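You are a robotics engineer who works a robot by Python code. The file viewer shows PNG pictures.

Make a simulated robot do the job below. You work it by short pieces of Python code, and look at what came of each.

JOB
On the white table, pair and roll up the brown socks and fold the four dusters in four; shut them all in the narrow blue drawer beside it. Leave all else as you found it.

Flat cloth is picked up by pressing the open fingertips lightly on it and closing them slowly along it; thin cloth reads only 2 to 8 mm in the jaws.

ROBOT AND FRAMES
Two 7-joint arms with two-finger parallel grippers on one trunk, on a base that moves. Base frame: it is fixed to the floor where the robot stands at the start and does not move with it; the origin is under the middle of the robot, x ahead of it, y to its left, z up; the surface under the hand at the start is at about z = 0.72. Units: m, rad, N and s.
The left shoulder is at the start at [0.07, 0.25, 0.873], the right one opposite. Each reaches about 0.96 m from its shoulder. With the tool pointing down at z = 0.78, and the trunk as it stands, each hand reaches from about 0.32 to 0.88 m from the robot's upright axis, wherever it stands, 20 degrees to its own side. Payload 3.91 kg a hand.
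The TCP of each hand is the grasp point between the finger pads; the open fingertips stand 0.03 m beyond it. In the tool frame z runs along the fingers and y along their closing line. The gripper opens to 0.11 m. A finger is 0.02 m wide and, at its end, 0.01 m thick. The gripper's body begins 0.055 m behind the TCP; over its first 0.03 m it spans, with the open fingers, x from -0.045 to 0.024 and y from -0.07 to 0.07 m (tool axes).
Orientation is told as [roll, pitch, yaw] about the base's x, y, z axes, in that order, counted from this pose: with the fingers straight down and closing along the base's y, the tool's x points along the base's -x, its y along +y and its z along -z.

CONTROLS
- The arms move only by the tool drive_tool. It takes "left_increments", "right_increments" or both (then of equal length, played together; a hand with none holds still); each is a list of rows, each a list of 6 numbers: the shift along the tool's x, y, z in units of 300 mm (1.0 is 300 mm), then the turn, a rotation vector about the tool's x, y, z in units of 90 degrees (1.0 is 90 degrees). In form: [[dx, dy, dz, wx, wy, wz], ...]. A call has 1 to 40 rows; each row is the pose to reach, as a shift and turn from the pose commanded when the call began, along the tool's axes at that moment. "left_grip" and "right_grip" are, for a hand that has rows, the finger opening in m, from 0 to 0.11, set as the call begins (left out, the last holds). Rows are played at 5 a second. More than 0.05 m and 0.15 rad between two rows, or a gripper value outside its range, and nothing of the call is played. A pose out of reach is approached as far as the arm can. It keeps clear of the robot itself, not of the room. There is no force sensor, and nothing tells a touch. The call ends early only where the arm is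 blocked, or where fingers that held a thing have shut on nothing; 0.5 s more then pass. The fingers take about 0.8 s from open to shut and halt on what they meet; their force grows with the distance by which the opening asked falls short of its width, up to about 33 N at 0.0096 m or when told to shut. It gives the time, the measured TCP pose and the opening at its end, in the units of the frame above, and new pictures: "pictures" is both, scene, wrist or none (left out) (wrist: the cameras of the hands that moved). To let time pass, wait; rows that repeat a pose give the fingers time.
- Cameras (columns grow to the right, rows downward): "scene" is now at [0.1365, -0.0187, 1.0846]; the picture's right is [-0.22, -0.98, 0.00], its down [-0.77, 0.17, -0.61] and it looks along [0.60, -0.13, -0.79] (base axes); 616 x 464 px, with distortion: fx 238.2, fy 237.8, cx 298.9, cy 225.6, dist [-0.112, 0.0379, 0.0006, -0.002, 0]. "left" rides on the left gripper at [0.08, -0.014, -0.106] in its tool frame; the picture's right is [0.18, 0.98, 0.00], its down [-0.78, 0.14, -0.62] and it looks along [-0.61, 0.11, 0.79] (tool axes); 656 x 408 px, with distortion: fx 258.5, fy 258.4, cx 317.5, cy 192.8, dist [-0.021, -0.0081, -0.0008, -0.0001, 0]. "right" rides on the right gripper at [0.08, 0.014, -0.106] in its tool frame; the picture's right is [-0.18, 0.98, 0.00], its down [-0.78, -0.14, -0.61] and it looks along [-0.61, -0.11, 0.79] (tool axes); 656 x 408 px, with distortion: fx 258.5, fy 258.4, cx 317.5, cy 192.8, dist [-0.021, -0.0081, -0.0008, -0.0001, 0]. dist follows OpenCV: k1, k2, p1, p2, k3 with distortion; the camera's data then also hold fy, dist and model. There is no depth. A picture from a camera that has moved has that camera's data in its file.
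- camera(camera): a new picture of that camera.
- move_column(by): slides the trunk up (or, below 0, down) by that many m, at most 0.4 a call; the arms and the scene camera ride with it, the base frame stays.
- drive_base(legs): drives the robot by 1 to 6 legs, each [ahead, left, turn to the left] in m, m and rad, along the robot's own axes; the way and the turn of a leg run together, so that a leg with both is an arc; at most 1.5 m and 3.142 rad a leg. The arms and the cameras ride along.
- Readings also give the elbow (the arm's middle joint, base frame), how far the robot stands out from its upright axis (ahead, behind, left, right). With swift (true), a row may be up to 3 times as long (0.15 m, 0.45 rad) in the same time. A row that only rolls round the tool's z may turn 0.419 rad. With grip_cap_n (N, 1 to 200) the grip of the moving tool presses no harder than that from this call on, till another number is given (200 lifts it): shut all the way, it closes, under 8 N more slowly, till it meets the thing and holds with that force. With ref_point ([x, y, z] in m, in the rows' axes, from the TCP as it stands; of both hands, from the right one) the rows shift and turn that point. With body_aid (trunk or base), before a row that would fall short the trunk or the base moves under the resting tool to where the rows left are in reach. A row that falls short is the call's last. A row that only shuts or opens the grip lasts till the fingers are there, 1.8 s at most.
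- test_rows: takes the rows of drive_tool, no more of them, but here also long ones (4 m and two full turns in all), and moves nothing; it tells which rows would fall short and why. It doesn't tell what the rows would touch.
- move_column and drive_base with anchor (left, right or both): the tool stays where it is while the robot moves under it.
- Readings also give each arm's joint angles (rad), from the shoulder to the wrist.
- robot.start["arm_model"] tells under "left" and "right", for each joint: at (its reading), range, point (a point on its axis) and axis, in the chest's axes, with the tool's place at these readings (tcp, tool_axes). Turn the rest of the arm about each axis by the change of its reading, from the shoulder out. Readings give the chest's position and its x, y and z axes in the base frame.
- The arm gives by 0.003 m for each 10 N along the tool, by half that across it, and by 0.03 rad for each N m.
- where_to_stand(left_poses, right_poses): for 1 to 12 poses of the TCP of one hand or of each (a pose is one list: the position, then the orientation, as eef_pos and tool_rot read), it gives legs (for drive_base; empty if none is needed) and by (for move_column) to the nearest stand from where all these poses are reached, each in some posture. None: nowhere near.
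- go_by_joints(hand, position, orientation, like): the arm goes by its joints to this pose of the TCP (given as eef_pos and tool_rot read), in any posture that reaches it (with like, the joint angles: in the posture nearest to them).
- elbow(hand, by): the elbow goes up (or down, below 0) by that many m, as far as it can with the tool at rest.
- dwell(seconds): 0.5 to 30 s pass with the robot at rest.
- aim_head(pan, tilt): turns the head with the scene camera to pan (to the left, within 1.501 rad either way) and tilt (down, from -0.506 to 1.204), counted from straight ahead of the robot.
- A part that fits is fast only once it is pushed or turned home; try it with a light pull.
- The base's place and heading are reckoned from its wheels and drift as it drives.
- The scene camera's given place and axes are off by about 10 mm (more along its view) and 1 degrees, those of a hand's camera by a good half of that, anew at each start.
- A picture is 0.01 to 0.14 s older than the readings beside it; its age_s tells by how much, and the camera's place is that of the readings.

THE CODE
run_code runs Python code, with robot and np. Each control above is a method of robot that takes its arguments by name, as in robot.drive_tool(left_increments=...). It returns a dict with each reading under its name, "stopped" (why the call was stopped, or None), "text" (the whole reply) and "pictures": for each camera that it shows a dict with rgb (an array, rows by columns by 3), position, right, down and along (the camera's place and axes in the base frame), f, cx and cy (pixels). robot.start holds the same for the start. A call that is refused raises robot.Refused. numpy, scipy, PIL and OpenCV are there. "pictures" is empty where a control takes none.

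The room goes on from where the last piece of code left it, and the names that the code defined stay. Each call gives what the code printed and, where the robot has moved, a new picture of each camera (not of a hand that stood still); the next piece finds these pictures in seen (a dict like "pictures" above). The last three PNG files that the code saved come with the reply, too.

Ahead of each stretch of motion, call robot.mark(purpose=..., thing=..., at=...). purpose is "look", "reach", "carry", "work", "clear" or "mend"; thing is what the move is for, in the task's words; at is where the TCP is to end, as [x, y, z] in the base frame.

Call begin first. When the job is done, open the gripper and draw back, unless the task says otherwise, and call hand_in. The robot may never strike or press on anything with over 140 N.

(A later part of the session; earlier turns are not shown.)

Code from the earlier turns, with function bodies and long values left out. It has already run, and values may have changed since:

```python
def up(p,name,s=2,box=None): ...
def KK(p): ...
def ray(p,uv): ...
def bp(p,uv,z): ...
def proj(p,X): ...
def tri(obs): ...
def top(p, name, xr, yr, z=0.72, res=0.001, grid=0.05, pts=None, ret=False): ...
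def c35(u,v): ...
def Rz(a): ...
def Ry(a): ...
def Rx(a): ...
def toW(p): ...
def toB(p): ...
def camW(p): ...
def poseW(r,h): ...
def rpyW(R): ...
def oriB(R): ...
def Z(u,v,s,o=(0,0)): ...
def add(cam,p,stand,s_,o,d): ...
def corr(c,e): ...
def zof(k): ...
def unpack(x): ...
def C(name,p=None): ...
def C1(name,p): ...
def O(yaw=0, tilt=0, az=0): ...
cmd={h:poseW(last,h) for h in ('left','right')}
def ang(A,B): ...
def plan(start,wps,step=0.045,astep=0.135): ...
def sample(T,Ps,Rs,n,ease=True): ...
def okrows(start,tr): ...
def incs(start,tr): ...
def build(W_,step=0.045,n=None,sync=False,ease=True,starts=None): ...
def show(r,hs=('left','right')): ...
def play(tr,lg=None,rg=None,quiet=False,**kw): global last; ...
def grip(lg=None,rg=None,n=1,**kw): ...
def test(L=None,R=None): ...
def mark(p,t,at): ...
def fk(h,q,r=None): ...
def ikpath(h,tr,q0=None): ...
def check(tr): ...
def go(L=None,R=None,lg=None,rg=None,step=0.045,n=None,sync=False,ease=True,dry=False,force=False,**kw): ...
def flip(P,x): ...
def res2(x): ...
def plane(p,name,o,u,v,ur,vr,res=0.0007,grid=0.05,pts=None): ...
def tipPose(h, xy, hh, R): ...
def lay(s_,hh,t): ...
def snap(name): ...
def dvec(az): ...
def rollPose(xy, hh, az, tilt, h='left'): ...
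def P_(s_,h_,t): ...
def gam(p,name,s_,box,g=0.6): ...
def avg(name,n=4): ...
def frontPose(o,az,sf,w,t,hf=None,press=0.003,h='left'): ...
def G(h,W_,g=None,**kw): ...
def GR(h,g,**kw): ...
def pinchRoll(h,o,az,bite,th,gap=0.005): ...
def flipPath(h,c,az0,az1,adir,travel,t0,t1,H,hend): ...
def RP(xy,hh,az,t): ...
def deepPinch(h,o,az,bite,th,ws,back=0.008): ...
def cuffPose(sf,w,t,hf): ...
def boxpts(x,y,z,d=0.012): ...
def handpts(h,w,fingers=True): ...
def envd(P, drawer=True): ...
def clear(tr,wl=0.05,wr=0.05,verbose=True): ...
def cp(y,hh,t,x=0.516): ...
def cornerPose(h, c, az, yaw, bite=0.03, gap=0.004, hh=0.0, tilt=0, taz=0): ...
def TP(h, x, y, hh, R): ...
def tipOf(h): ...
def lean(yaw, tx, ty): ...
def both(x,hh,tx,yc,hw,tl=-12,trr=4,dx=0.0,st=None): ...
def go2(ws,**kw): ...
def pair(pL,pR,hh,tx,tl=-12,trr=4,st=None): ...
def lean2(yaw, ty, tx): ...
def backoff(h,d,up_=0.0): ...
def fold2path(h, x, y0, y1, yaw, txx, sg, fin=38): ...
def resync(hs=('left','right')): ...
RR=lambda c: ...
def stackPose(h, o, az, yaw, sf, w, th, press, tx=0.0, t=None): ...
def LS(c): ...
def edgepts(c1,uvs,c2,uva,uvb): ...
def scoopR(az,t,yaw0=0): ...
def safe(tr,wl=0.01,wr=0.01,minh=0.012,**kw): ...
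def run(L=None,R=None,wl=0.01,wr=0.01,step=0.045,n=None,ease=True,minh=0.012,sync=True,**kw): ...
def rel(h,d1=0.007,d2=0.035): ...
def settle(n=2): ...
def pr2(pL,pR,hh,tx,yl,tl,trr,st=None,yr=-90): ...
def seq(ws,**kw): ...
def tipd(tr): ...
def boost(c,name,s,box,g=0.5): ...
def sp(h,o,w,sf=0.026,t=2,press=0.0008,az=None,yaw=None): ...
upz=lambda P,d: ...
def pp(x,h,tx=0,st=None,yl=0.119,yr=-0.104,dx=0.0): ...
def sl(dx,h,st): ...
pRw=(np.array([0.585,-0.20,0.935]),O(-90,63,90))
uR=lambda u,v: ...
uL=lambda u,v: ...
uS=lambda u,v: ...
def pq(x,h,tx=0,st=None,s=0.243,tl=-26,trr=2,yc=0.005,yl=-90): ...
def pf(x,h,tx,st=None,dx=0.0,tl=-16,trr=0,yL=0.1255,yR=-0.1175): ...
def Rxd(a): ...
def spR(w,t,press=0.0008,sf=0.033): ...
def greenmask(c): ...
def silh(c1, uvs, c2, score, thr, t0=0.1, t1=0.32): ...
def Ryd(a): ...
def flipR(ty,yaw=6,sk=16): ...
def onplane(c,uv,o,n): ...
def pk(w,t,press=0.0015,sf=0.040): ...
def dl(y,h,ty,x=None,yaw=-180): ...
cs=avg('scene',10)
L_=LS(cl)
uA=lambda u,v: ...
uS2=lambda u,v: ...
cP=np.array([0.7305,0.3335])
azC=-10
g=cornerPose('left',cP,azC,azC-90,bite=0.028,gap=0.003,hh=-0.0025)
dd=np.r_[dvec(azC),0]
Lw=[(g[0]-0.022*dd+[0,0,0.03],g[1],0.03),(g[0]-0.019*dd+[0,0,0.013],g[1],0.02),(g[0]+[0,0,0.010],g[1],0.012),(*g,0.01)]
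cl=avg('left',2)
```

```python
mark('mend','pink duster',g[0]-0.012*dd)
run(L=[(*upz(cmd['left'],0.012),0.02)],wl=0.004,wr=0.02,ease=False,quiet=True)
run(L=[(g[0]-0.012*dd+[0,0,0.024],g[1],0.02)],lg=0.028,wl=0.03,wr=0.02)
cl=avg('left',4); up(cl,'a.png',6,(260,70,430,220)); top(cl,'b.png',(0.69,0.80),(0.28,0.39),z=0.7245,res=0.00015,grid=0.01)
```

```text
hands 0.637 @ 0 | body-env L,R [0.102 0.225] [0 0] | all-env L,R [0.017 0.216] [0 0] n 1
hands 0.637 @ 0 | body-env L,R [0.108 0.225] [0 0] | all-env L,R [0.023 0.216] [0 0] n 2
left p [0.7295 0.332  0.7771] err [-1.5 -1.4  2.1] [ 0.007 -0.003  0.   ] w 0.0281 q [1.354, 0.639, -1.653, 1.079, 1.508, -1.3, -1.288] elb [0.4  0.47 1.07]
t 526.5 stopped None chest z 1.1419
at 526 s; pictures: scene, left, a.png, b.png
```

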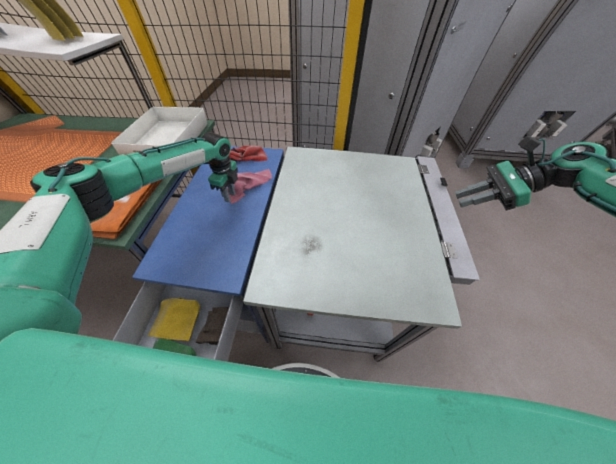

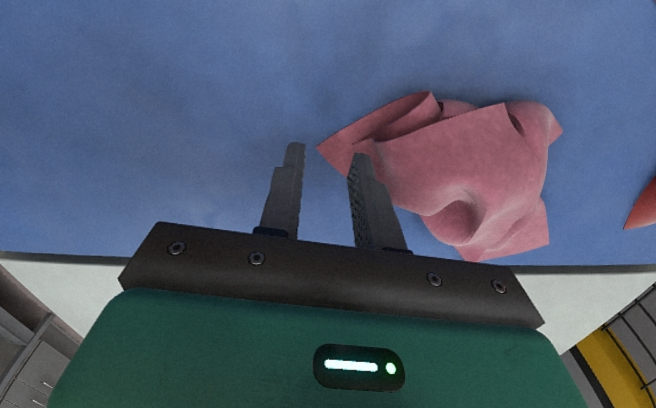

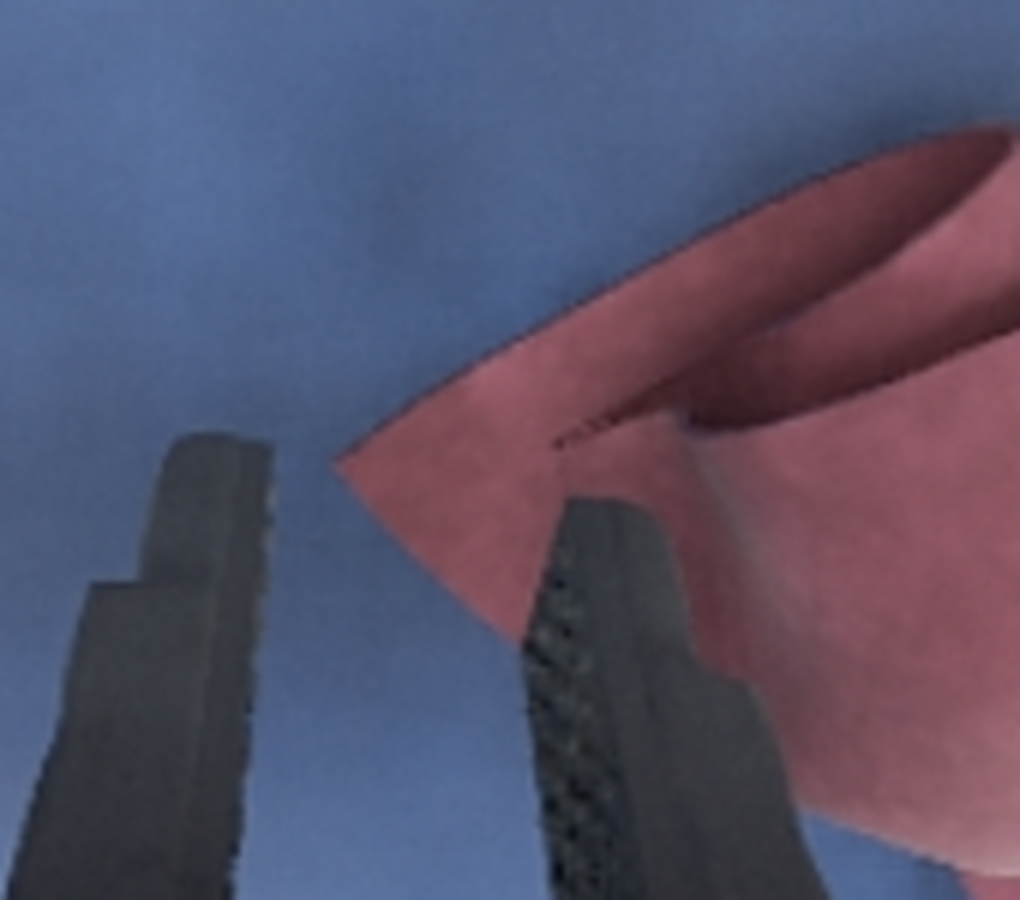

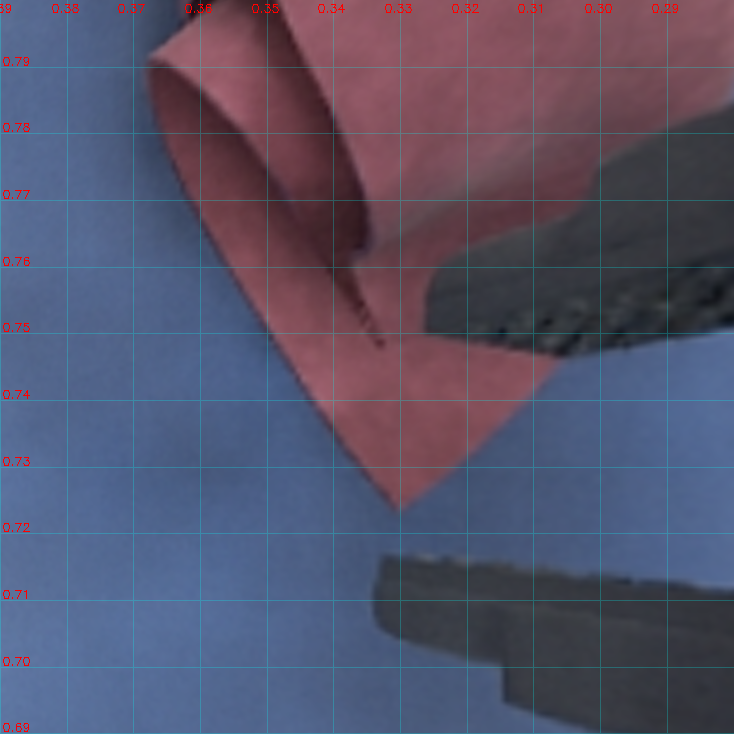

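```python
cP=np.array([0.7243,0.332]); azC=-7
g=cornerPose('left',cP,azC,azC-90,bite=0.0245,gap=0.0035,hh=-0.0048,tilt=9,taz=azC)
print(g[0]+0.03*g[1][:,2])
run(L=[(*upz(g,0.014),0.02),(*g,0.01)],lg=0.028,wl=0.028,wr=0.02)
cl=avg('left',2); up(cl,'a.png',5,(250,60,450,220))
r=grip(lg=0,grip_cap_n=20)
cl=avg('left',2); up(cl,'b.png',5,(250,60,450,220))
```

```text
[0.7347 0.3307 0.7187]
hands 0.634 @ 2 | body-env L,R [0.076 0.225] [3 0] | all-env L,R [-0.001  0.216] [3 0] n 4
left p [0.7283 0.33   0.7552] err [-1.7 -1.3  6.9] [ 0.004 -0.002  0.002] w 0.0278 q [1.306, 0.696, -1.646, 1.189, 1.398, -1.121, -1.152] elb [0.38 0.49 1.06]
t 527.5 stopped None chest z 1.1418
left p [0.7282 0.3304 0.753 ] err [-1.8 -0.9  4.7] [-0.    -0.004 -0.   ] w 0.0 q [1.3, 0.7, -1.644, 1.189, 1.398, -1.115, -1.155] elb [0.38 0.49 1.06]
t 532.7 stopped None chest z 1.1416
at 533 s; pictures: scene, left, a.png, b.png
```

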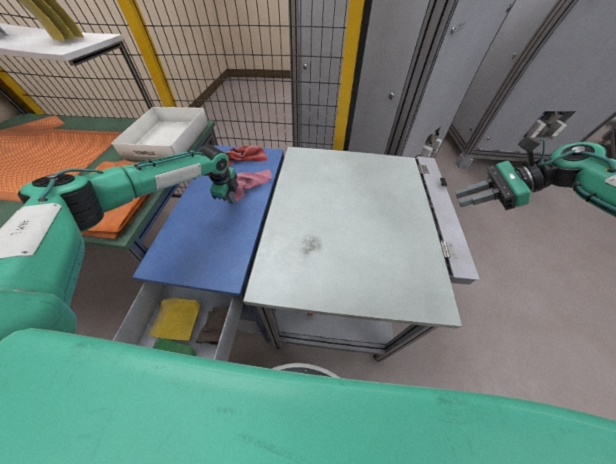

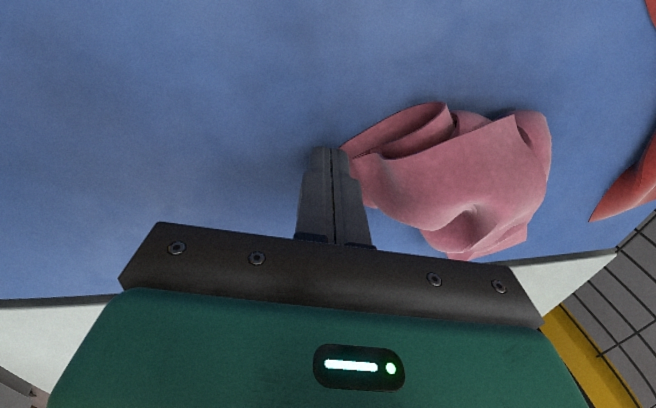

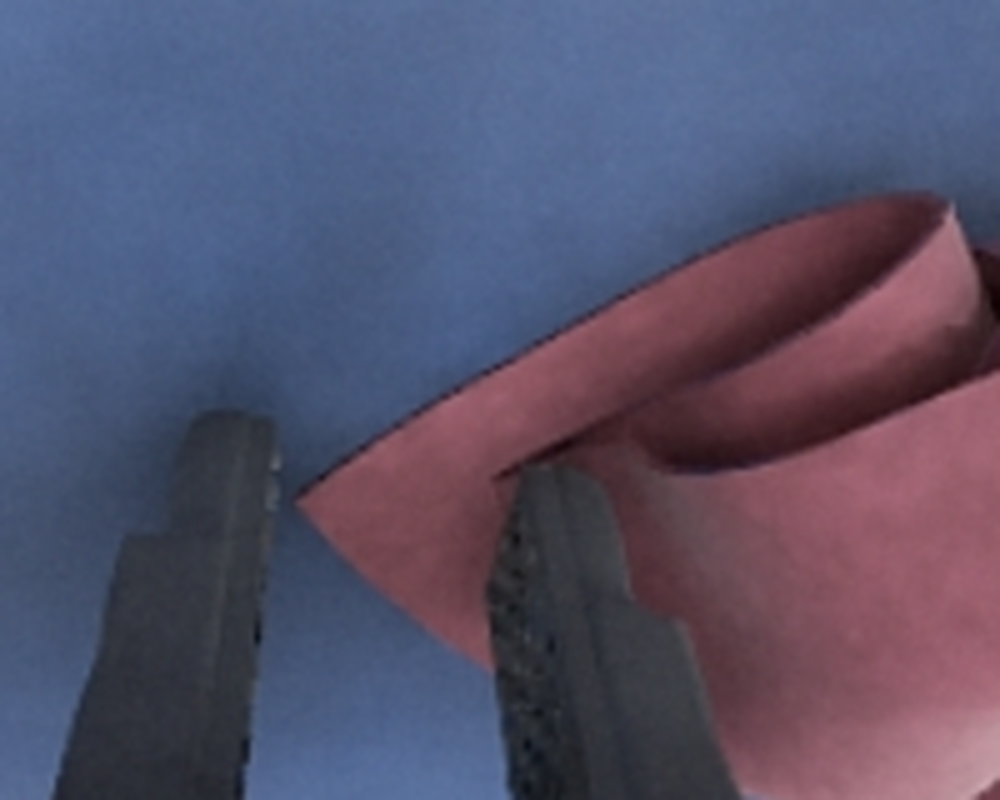

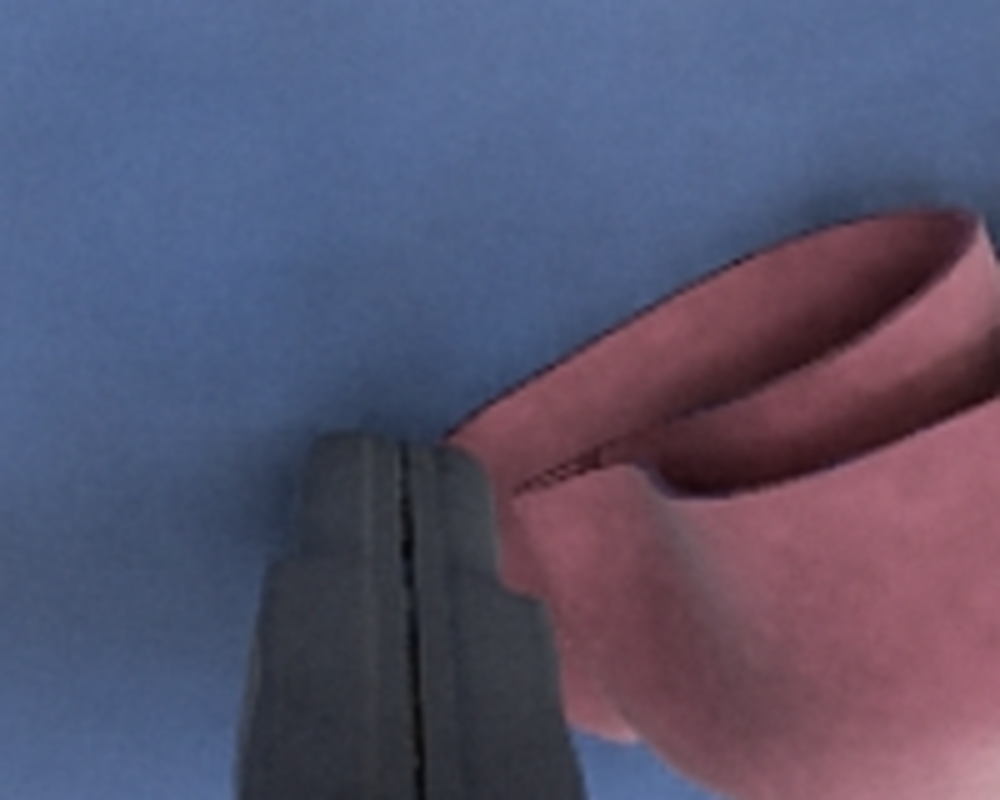

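```python
r=run(L=[(g[0]+[-0.003,0,0.026],g[1],0.02)],wl=0.004,wr=0.02)
cl=avg('left',4); up(cl,'a.png',6,(260,70,430,220)); cs=avg('scene',4); up(cs,'b.png',18,(212,165,262,212))
```

```text
hands 0.634 @ 2 | body-env L,R [0.084 0.225] [0 0] | all-env L,R [0.009 0.216] [0 0] n 3
left p [0.7262 0.3302 0.7759] err [-0.9 -1.1  1.6] [ 0.002 -0.004  0.002] w 0.0 q [1.328, 0.723, -1.632, 1.237, 1.395, -1.154, -1.134] elb [0.38 0.5  1.07]
t 533.7 stopped None chest z 1.1415
at 534 s; pictures: scene, left, a.png, b.png
```

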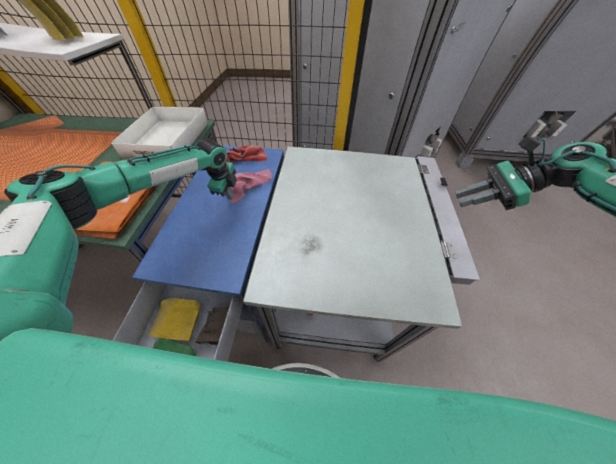

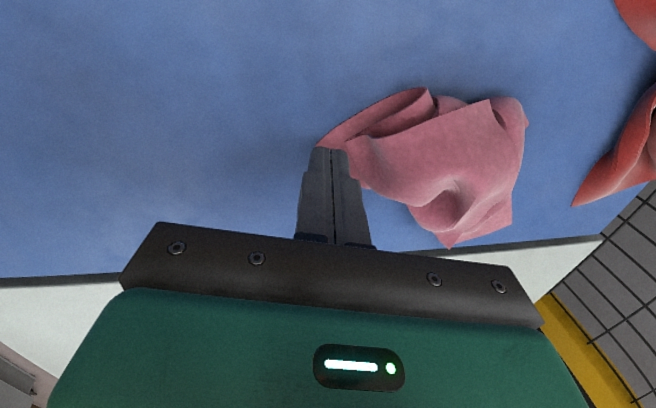

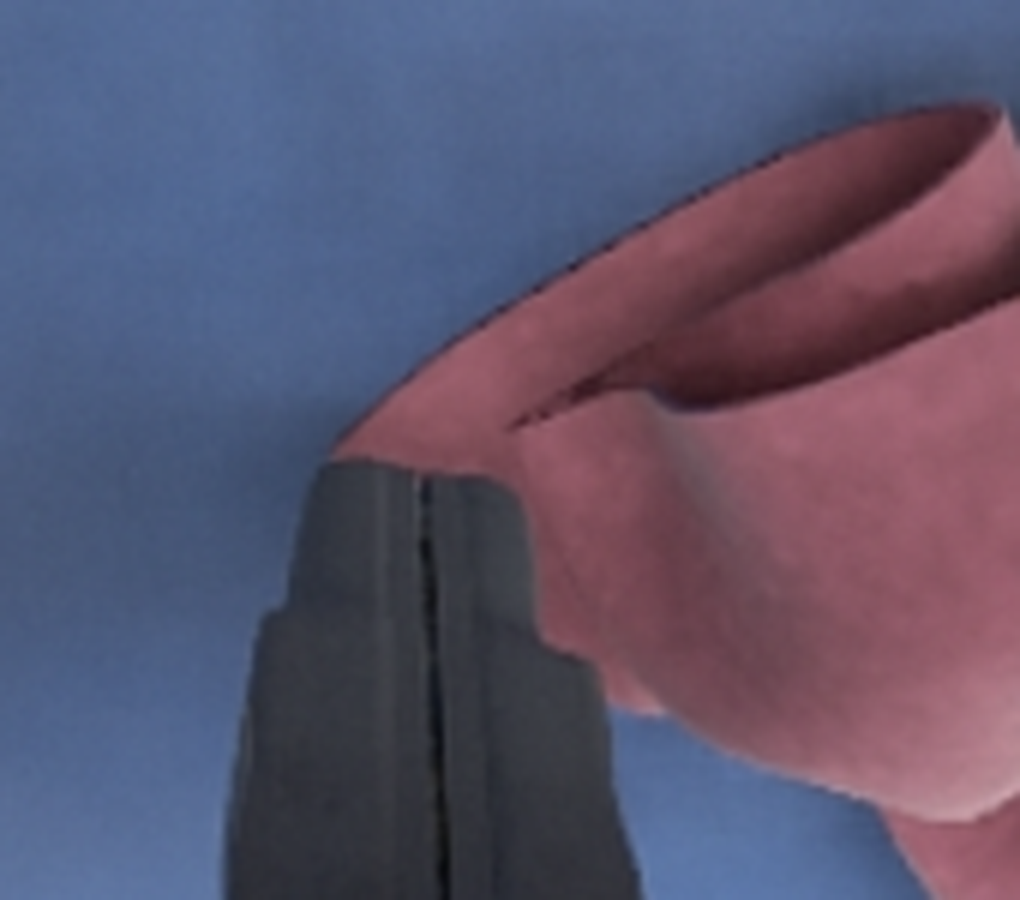

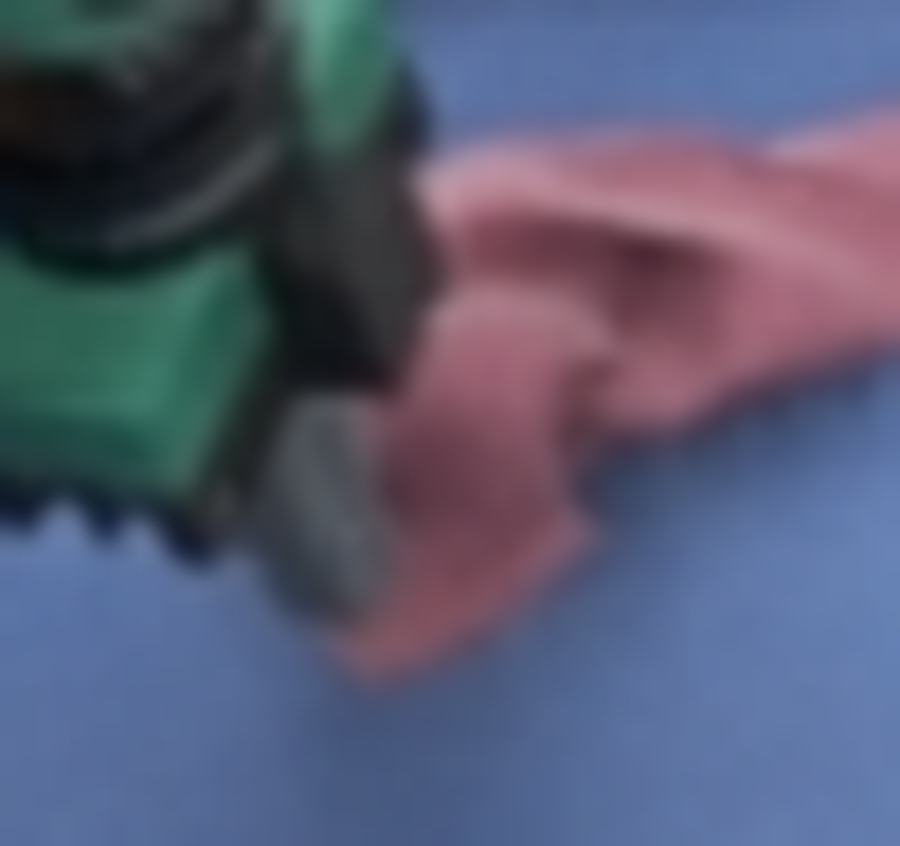

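```python
g2=cornerPose('left',cP,azC,azC-90,bite=0.028,gap=0.003,hh=0.02,tilt=2.5,taz=azC)
run(L=[g2],lg=0.031,wl=0.031,wr=0.02)
cl=avg('left',6); up(cl,'a.png',7,(270,90,410,220)); top(cl,'b.png',(0.69,0.80),(0.28,0.39),z=0.7255,res=0.00015,grid=0.01)
```

```text
hands 0.634 @ 0 | body-env L,R [0.106 0.225] [0 0] | all-env L,R [0.025 0.216] [0 0] n 2
left p [0.7348 0.3285 0.7748] err [-0.7 -2.1  1.3] [ 0.004  0.001 -0.   ] w 0.0311 q [1.337, 0.642, -1.625, 1.093, 1.471, -1.269, -1.223] elb [0.39 0.47 1.06]
t 534.4 stopped None chest z 1.1416
at 534 s; pictures: scene, left, a.png, b.png
```

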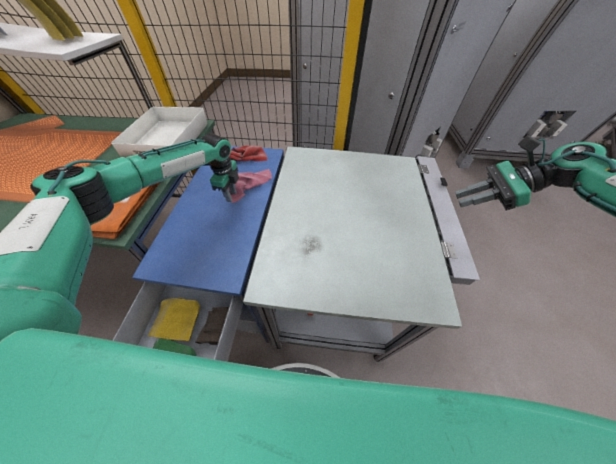

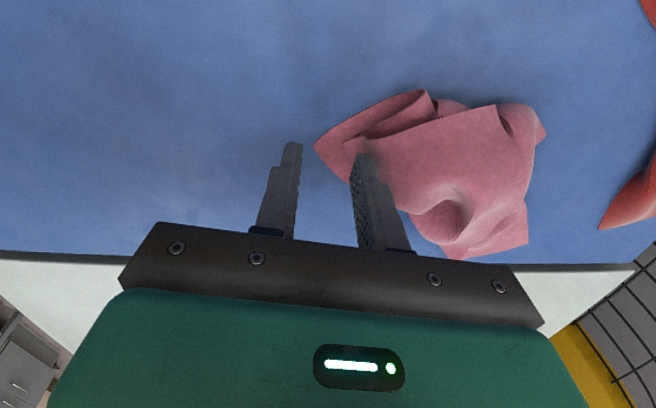

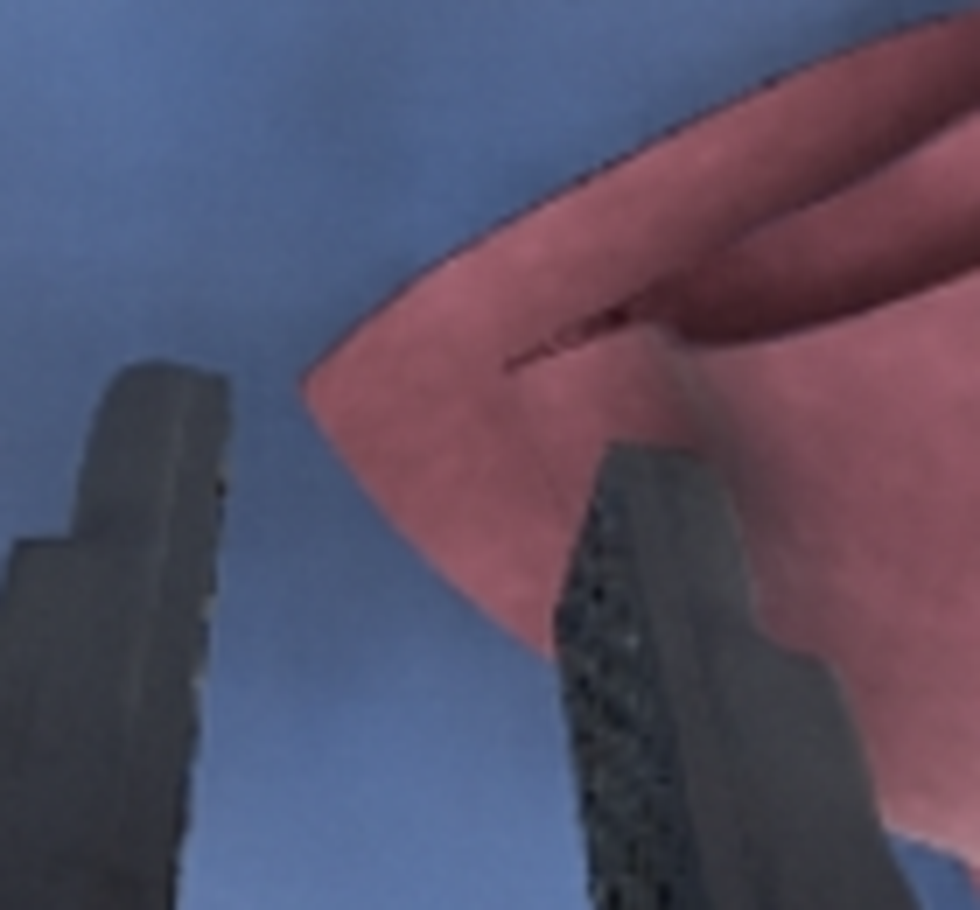

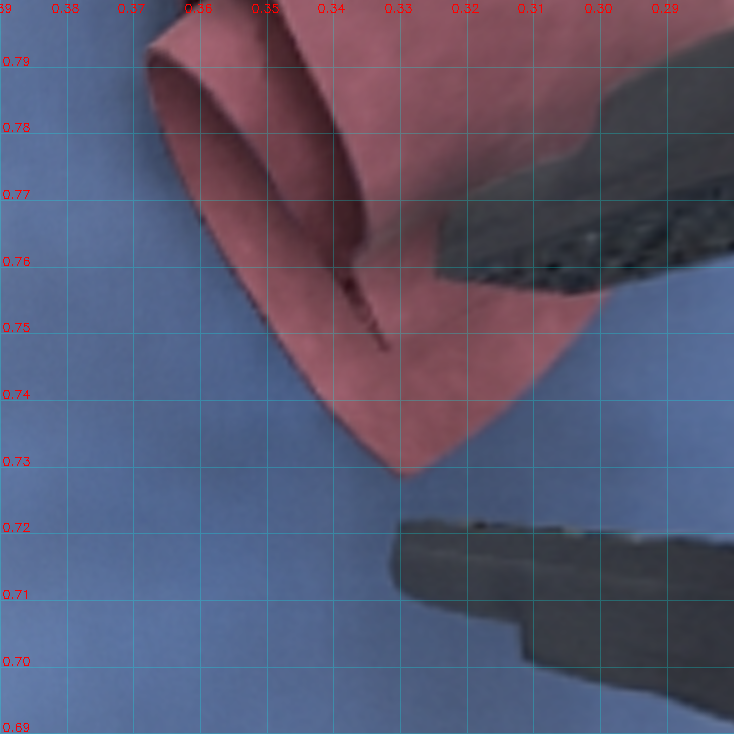

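```python
Rsp=O(azC-90,6,azC)
def spz(x,y,hh): return (tipPose('left',np.array([x,y]),hh,Rsp),Rsp)
mark('mend','pink duster',spz(0.7445,0.329,-0.0015)[0])
run(L=[(*spz(0.742,0.329,0.016),0.02),(*spz(0.7445,0.329,-0.0015),0.01)],lg=0.003,wl=0.01,wr=0.02)
run(L=[spz(0.7445,0.329,0.0)],lg=0.062,wl=0.062,wr=0.02,ease=False)
cl=avg('left',2); up(cl,'a.png',4,(220,60,480,240))
run(L=[(*spz(0.733,0.331,0.022),0.02)],wl=0.062,wr=0.02)
cl=avg('left',4); up(cl,'b.png',4,(220,60,480,240)); top(cl,'c.png',(0.67,0.80),(0.27,0.40),z=0.7255,res=0.00018,grid=0.01)
```

```text
hands 0.634 @ 0 | body-env L,R [0.083 0.225] [3 0] | all-env L,R [0.004 0.216] [3 0] n 4
left p [0.7403 0.328  0.7548] err [-1.1 -1.4  3. ] [ 0.007 -0.002  0.002] w 0.0007 q [1.312, 0.642, -1.644, 1.091, 1.442, -1.171, -1.208] elb [0.39 0.47 1.06]
t 535.8 stopped None chest z 1.1419
hands 0.634 @ 0 | body-env L,R [0.085 0.225] [0 0] | all-env L,R [0.003 0.216] [0 0] n 1
left p [0.7409 0.3273 0.7574] err [-0.4 -2.1  4.1] [ 0.005 -0.002  0.002] w 0.0622 q [1.316, 0.641, -1.642, 1.091, 1.443, -1.176, -1.208] elb [0.39 0.47 1.06]
t 536.7 stopped None chest z 1.1419
hands 0.634 @ 0 | body-env L,R [0.092 0.225] [0 0] | all-env L,R [0.01  0.216] [0 0] n 3
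left p [0.7287 0.3306 0.777 ] err [-1.2 -0.8  1.7] [ 0.007 -0.004  0.002] w 0.0625 q [1.339, 0.693, -1.635, 1.182, 1.431, -1.206, -1.169] elb [0.38 0.49 1.07]
t 537.8 stopped None chest z 1.1418
at 538 s; pictures: scene, left, a.png, b.png, c.png
```

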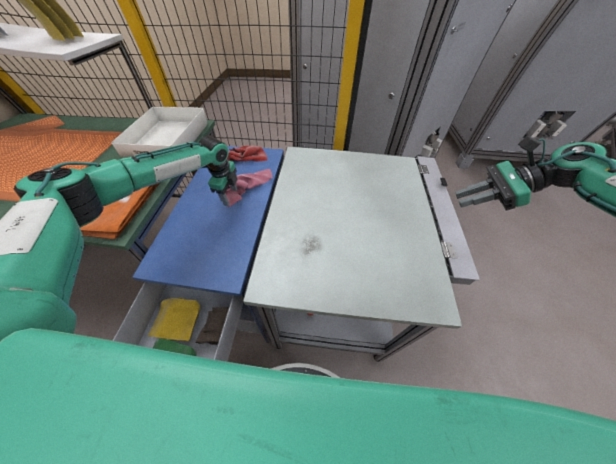

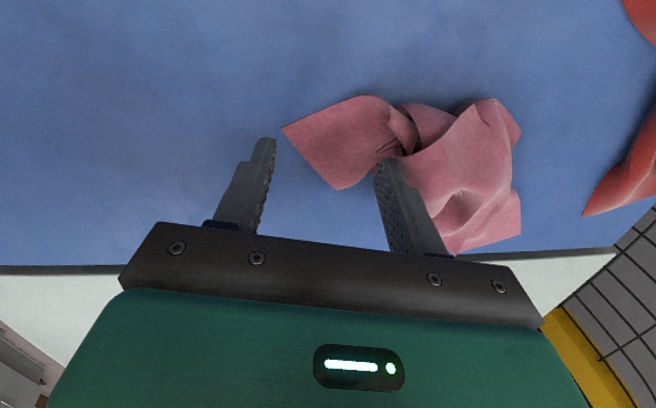

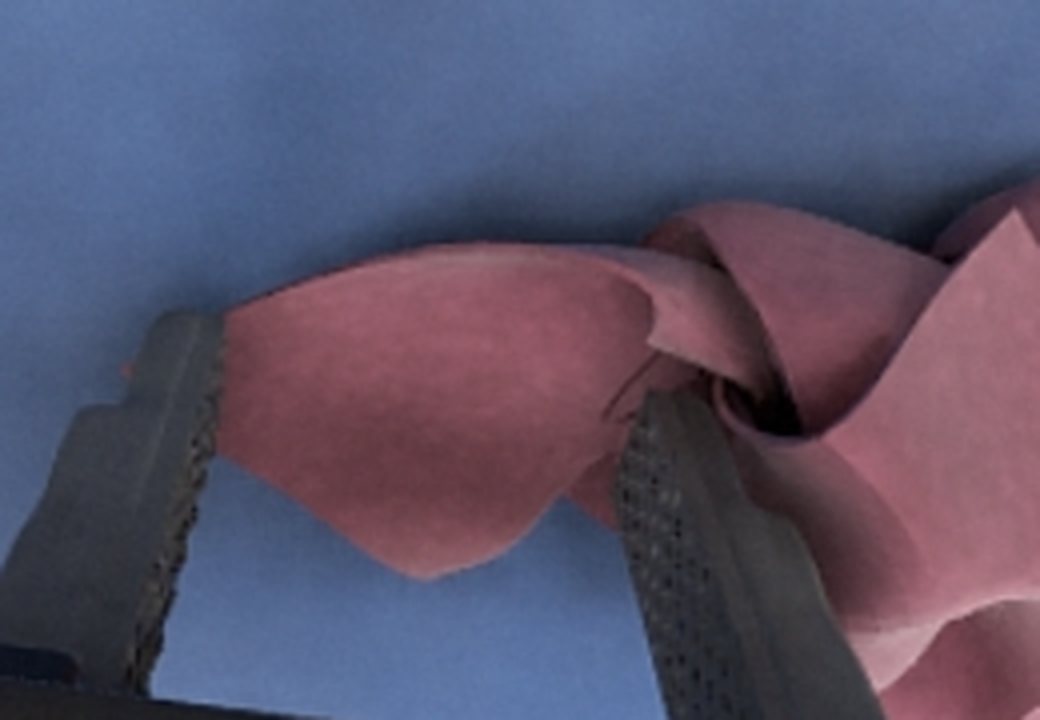

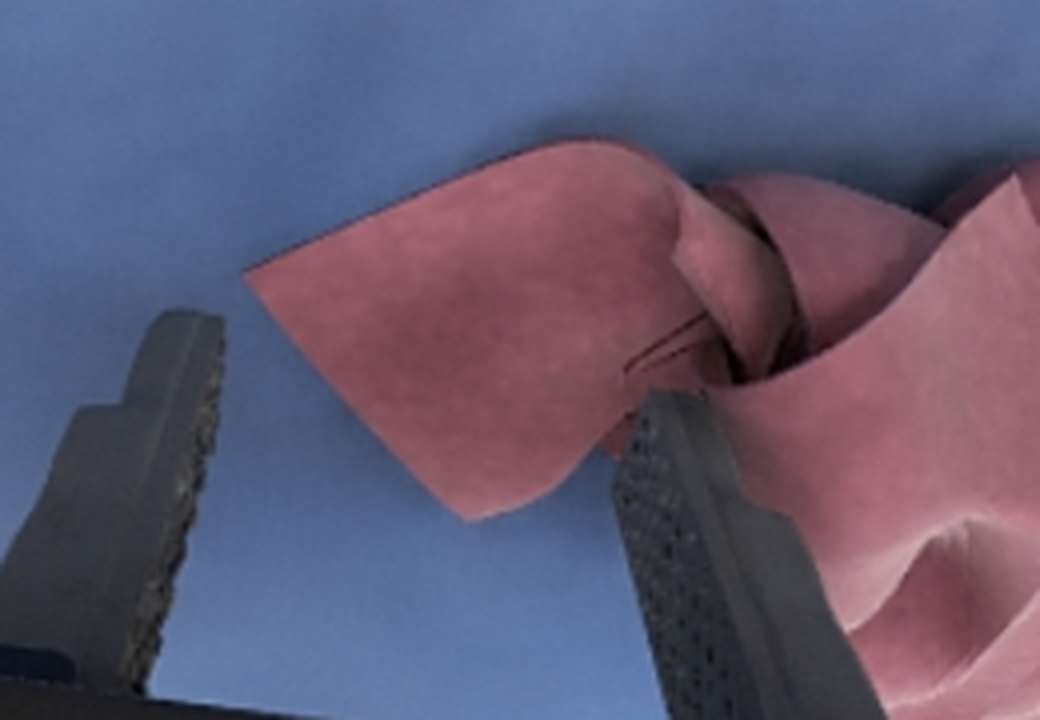

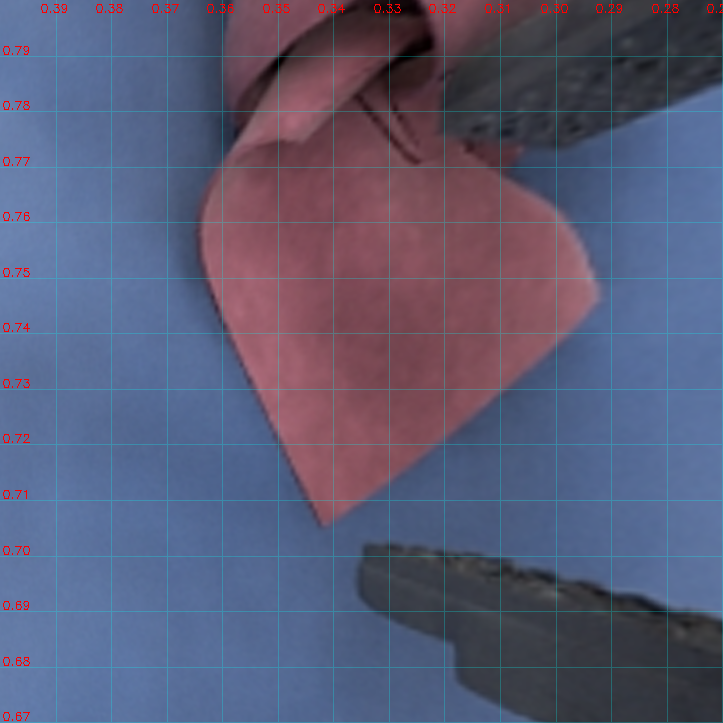

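```python
cP=np.array([0.7062,0.3432]); azC=-14
g=cornerPose('left',cP,azC,azC-90,bite=0.031,gap=0.004,hh=-0.0025,tilt=1.5,taz=azC)
mark('reach','pink duster',g[0])
run(L=[(*upz(g,0.018),0.02),(*g,0.01)],lg=0.035,wl=0.035,wr=0.02)
cl=avg('left',2); up(cl,'a.png',5,(250,60,450,220))
r=grip(lg=0,grip_cap_n=20)
cl=avg('left',2); up(cl,'b.png',5,(250,60,450,220))
```

```text
hands 0.639 @ 1 | body-env L,R [0.088 0.225] [3 0] | all-env L,R [0.004 0.216] [3 0] n 4
left p [0.7176 0.3389 0.754 ] err [-0.9 -1.3  3. ] [0.004 0.001 0.   ] w 0.0352 q [1.319, 0.67, -1.662, 1.117, 1.487, -1.237, -1.346] elb [0.39 0.48 1.06]
t 539.1 stopped None chest z 1.142
left p [0.7174 0.3388 0.754 ] err [-1.1 -1.3  3. ] [ 0.001 -0.002 -0.004] w 0.0019 q [1.318, 0.674, -1.658, 1.122, 1.485, -1.234, -1.347] elb [0.39 0.48 1.06]
t 541.3 stopped None chest z 1.142
at 541 s; pictures: scene, left, a.png, b.png
```

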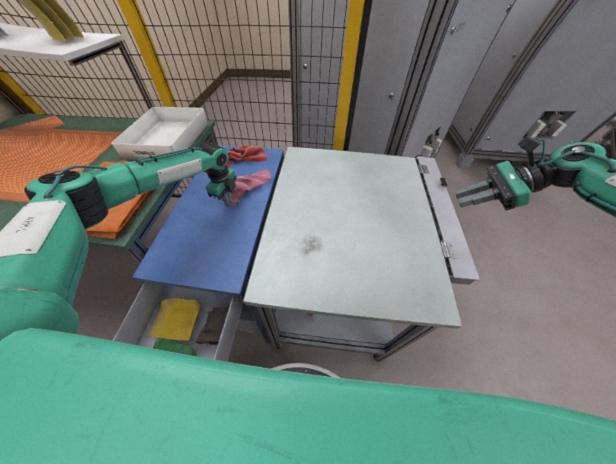

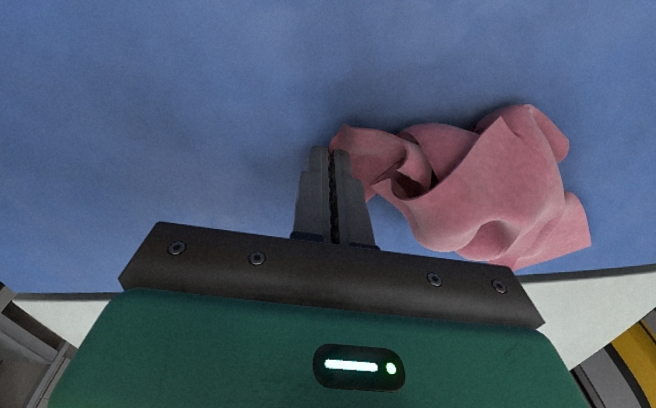

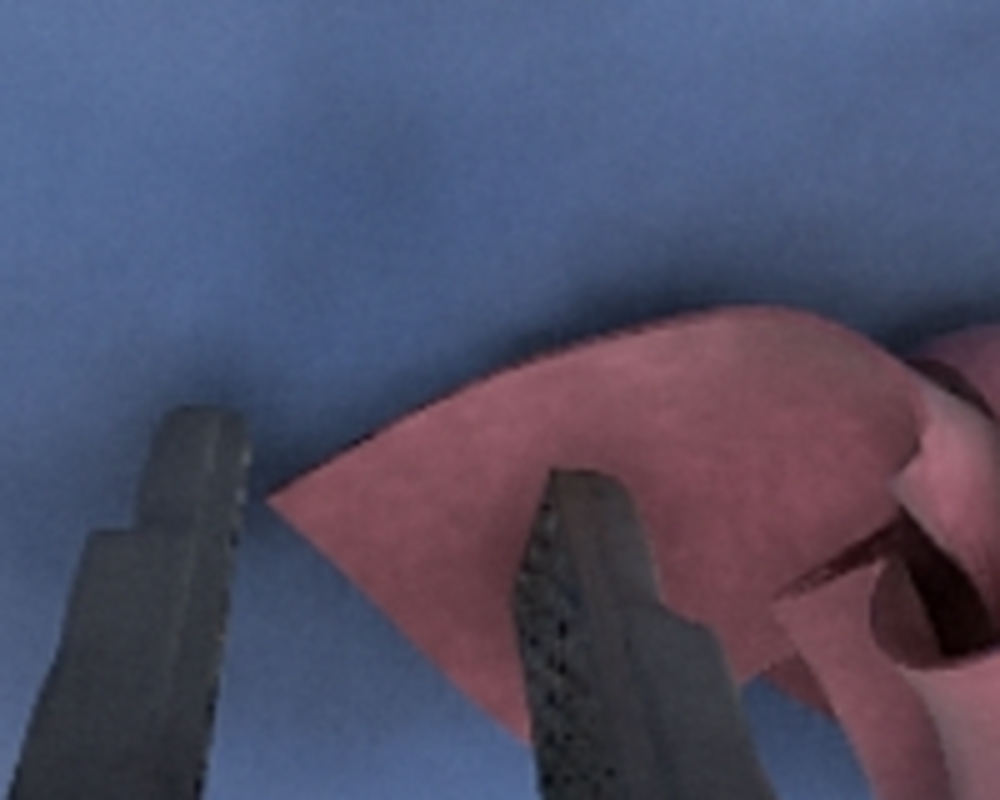

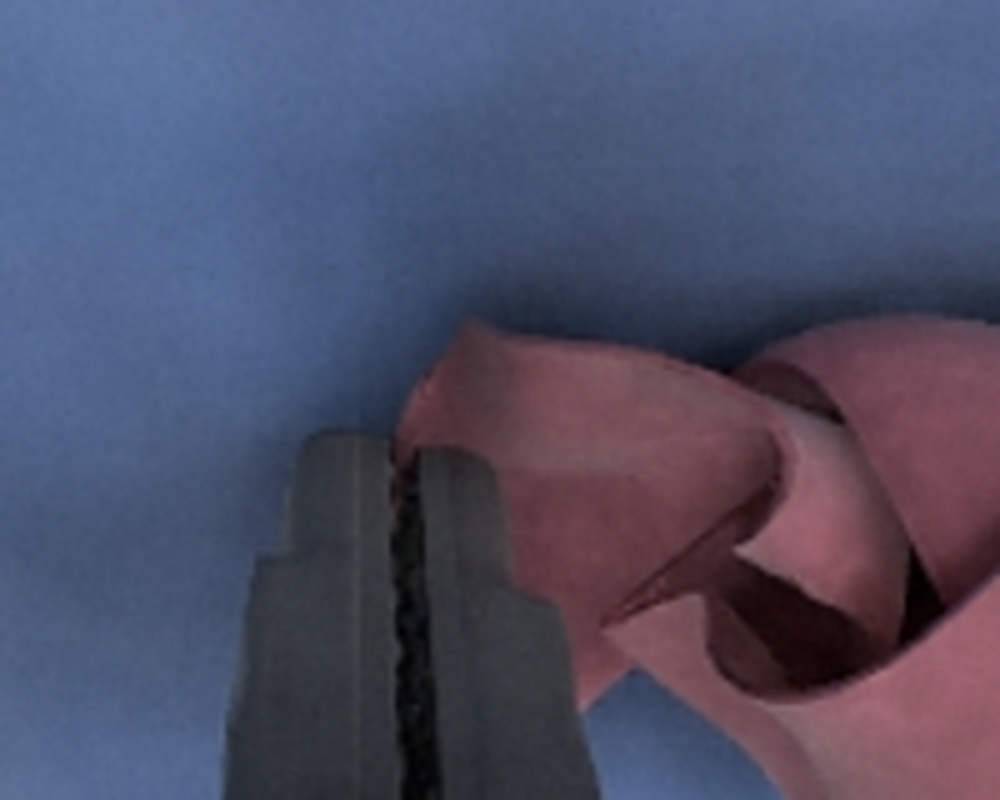

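```python
Lw=[(*TP('left',0.705,0.335,0.09,O(-104,4,-14)),0.035),TP('left',0.64,0.22,0.30,O(-108,5,-30)),(*TP('left',0.565,0.055,0.36,O(-115,0,0)),0.03)]
Rw=[(np.array([0.598,-0.35,0.957]),O(-90,56,90)),(np.array([0.592,-0.28,0.947]),O(-90,59,90)),pRw]
tr=go(L=Lw,R=Rw,sync=True,dry=True); clear(tr,0.004,0.04)
mark('carry','pink duster',Lw[-1][0])
safe(tr,0.004,0.04,rg=0.04)
robot.dwell(seconds=2.0)
cr=snap('right'); cs=snap('scene'); cl=snap('left')
gam(cs,'b.png',8,(255,130,355,270),0.7); up(cr,'c.png',3,(180,0,440,200)); up(cl,'a.png',4,(220,0,440,200))
```

```text
17 every row is in reach
hands 0.24 @ 16 | body-env L,R [0.098 0.204] [ 0 16] | all-env L,R [0.015 0.196] [ 0 16] n 17
hands 0.24 @ 16 | body-env L,R [0.098 0.204] [ 0 16] | all-env L,R [0.015 0.196] [ 0 16] n 17
left p [0.5652 0.0467 1.1143] err [-1.4 -2.3  0.8] [0.001 0.002 0.002] w 0.0019 q [1.812, 0.408, -1.461, 1.648, 1.81, -1.754, -0.733] elb [0.43 0.39 1.23]
right p [ 0.5832 -0.2004  0.9371] err [-1.8 -0.4  2.1] [-0.004 -0.005 -0.001] w 0.0403 q [1.197, 1.031, -1.372, 1.721, -0.735, 0.922, -1.319] elb [ 0.28 -0.58  1.07]
t 545.7 stopped None chest z 1.1421
at 549 s; pictures: scene, right, left, b.png, c.png, a.png
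```

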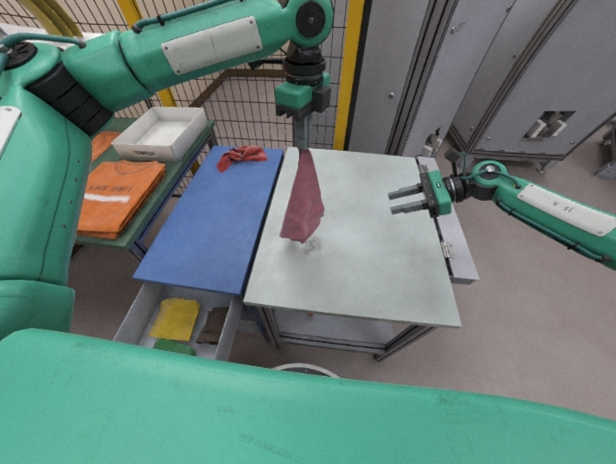

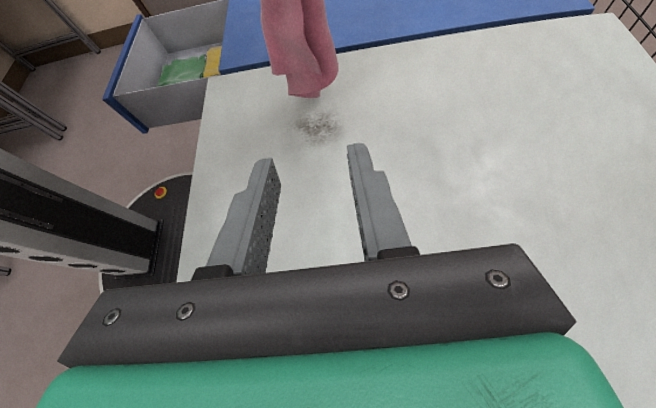

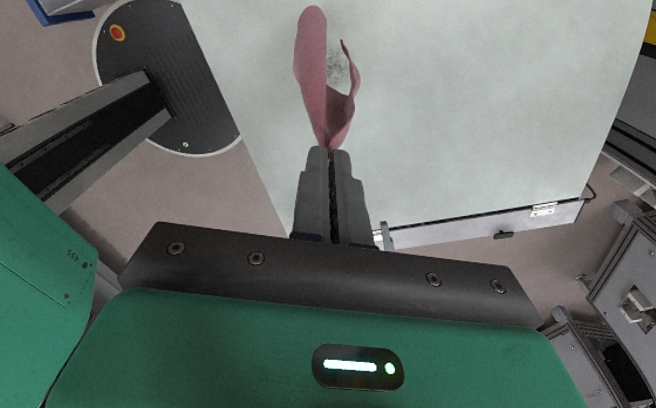

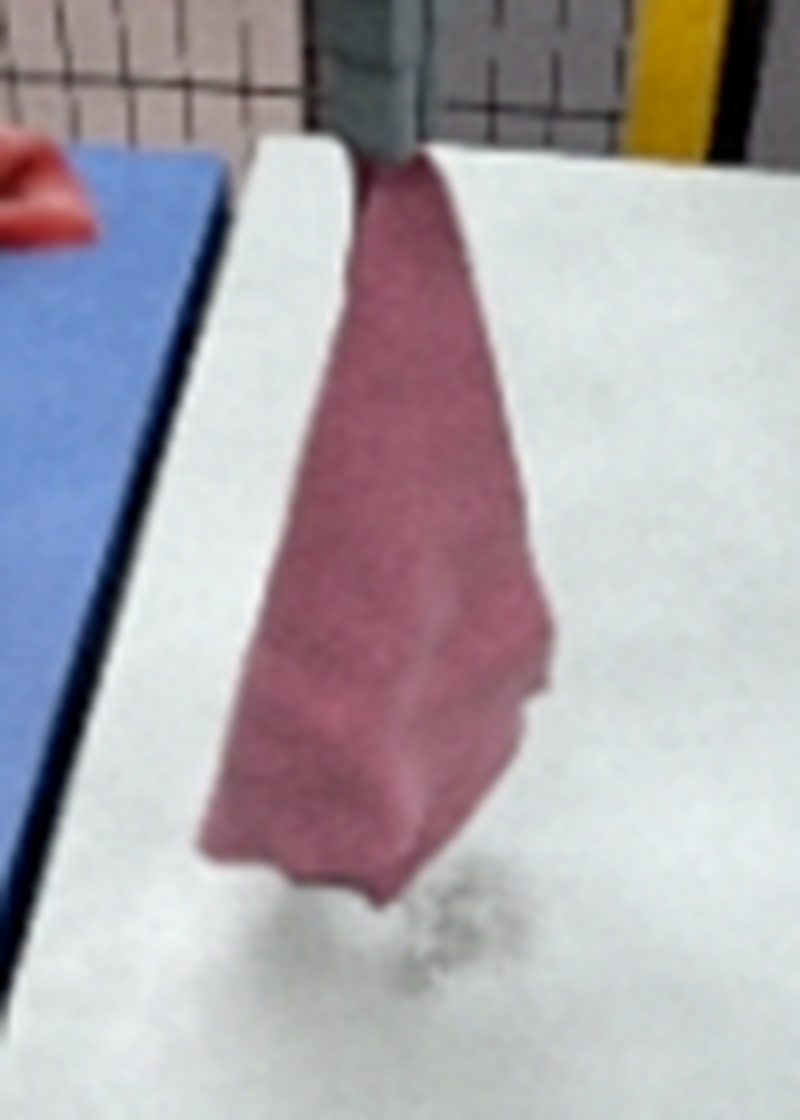

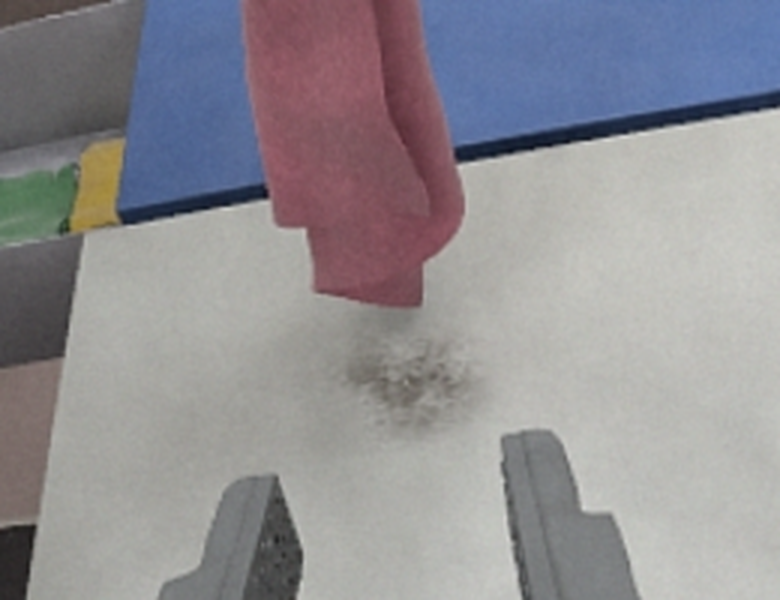

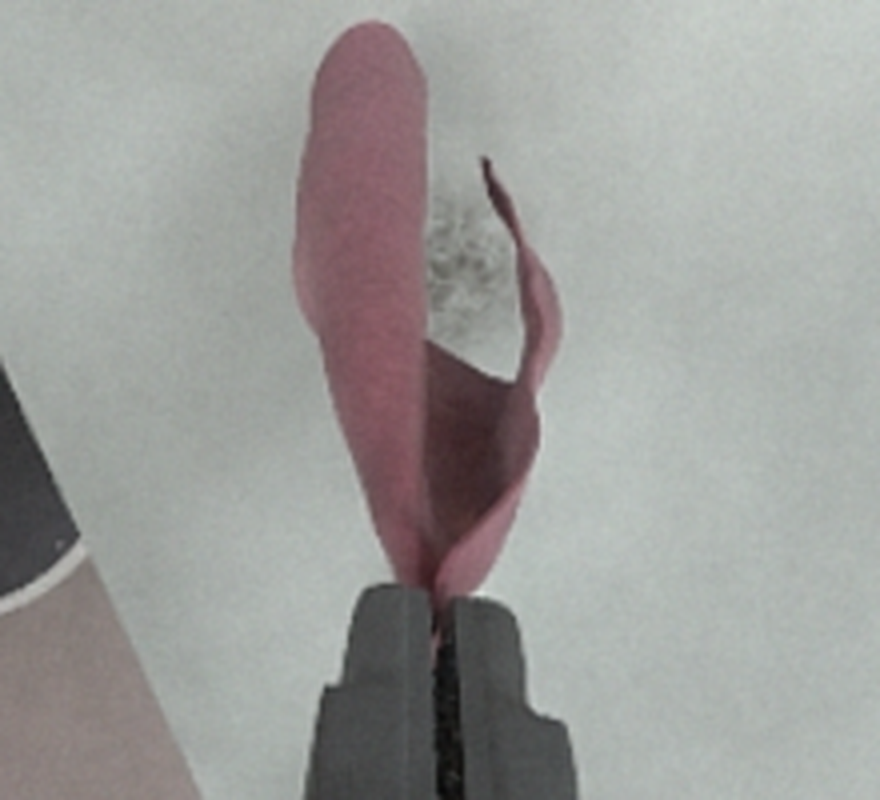

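```python
cr=avg('right',8); cs=avg('scene',8); cl=avg('left',8)
def enh(c,name,s,box,ch=None):
    x0,y0,x1,y1=box; sub=c['rgb'][y0:y1,x0:x1].astype(float); lum=sub.mean(2); m=(sub[...,0]-sub[...,1])>18
    lo,hi=np.percentile(lum[m],1),np.percentile(lum[m],99.5)
    out=np.clip((sub-lo*0.75)/(hi*1.25-lo*0.75)*255,0,255).astype(np.uint8); up(out,name,s)
enh(cr,'a.png',9,(250,0,350,110)); enh(cs,'b.png',10,(270,145,335,252)); enh(cl,'c.png',6,(280,0,375,160))
```

```text
at 549 s; pictures: a.png, b.png, c.png
```

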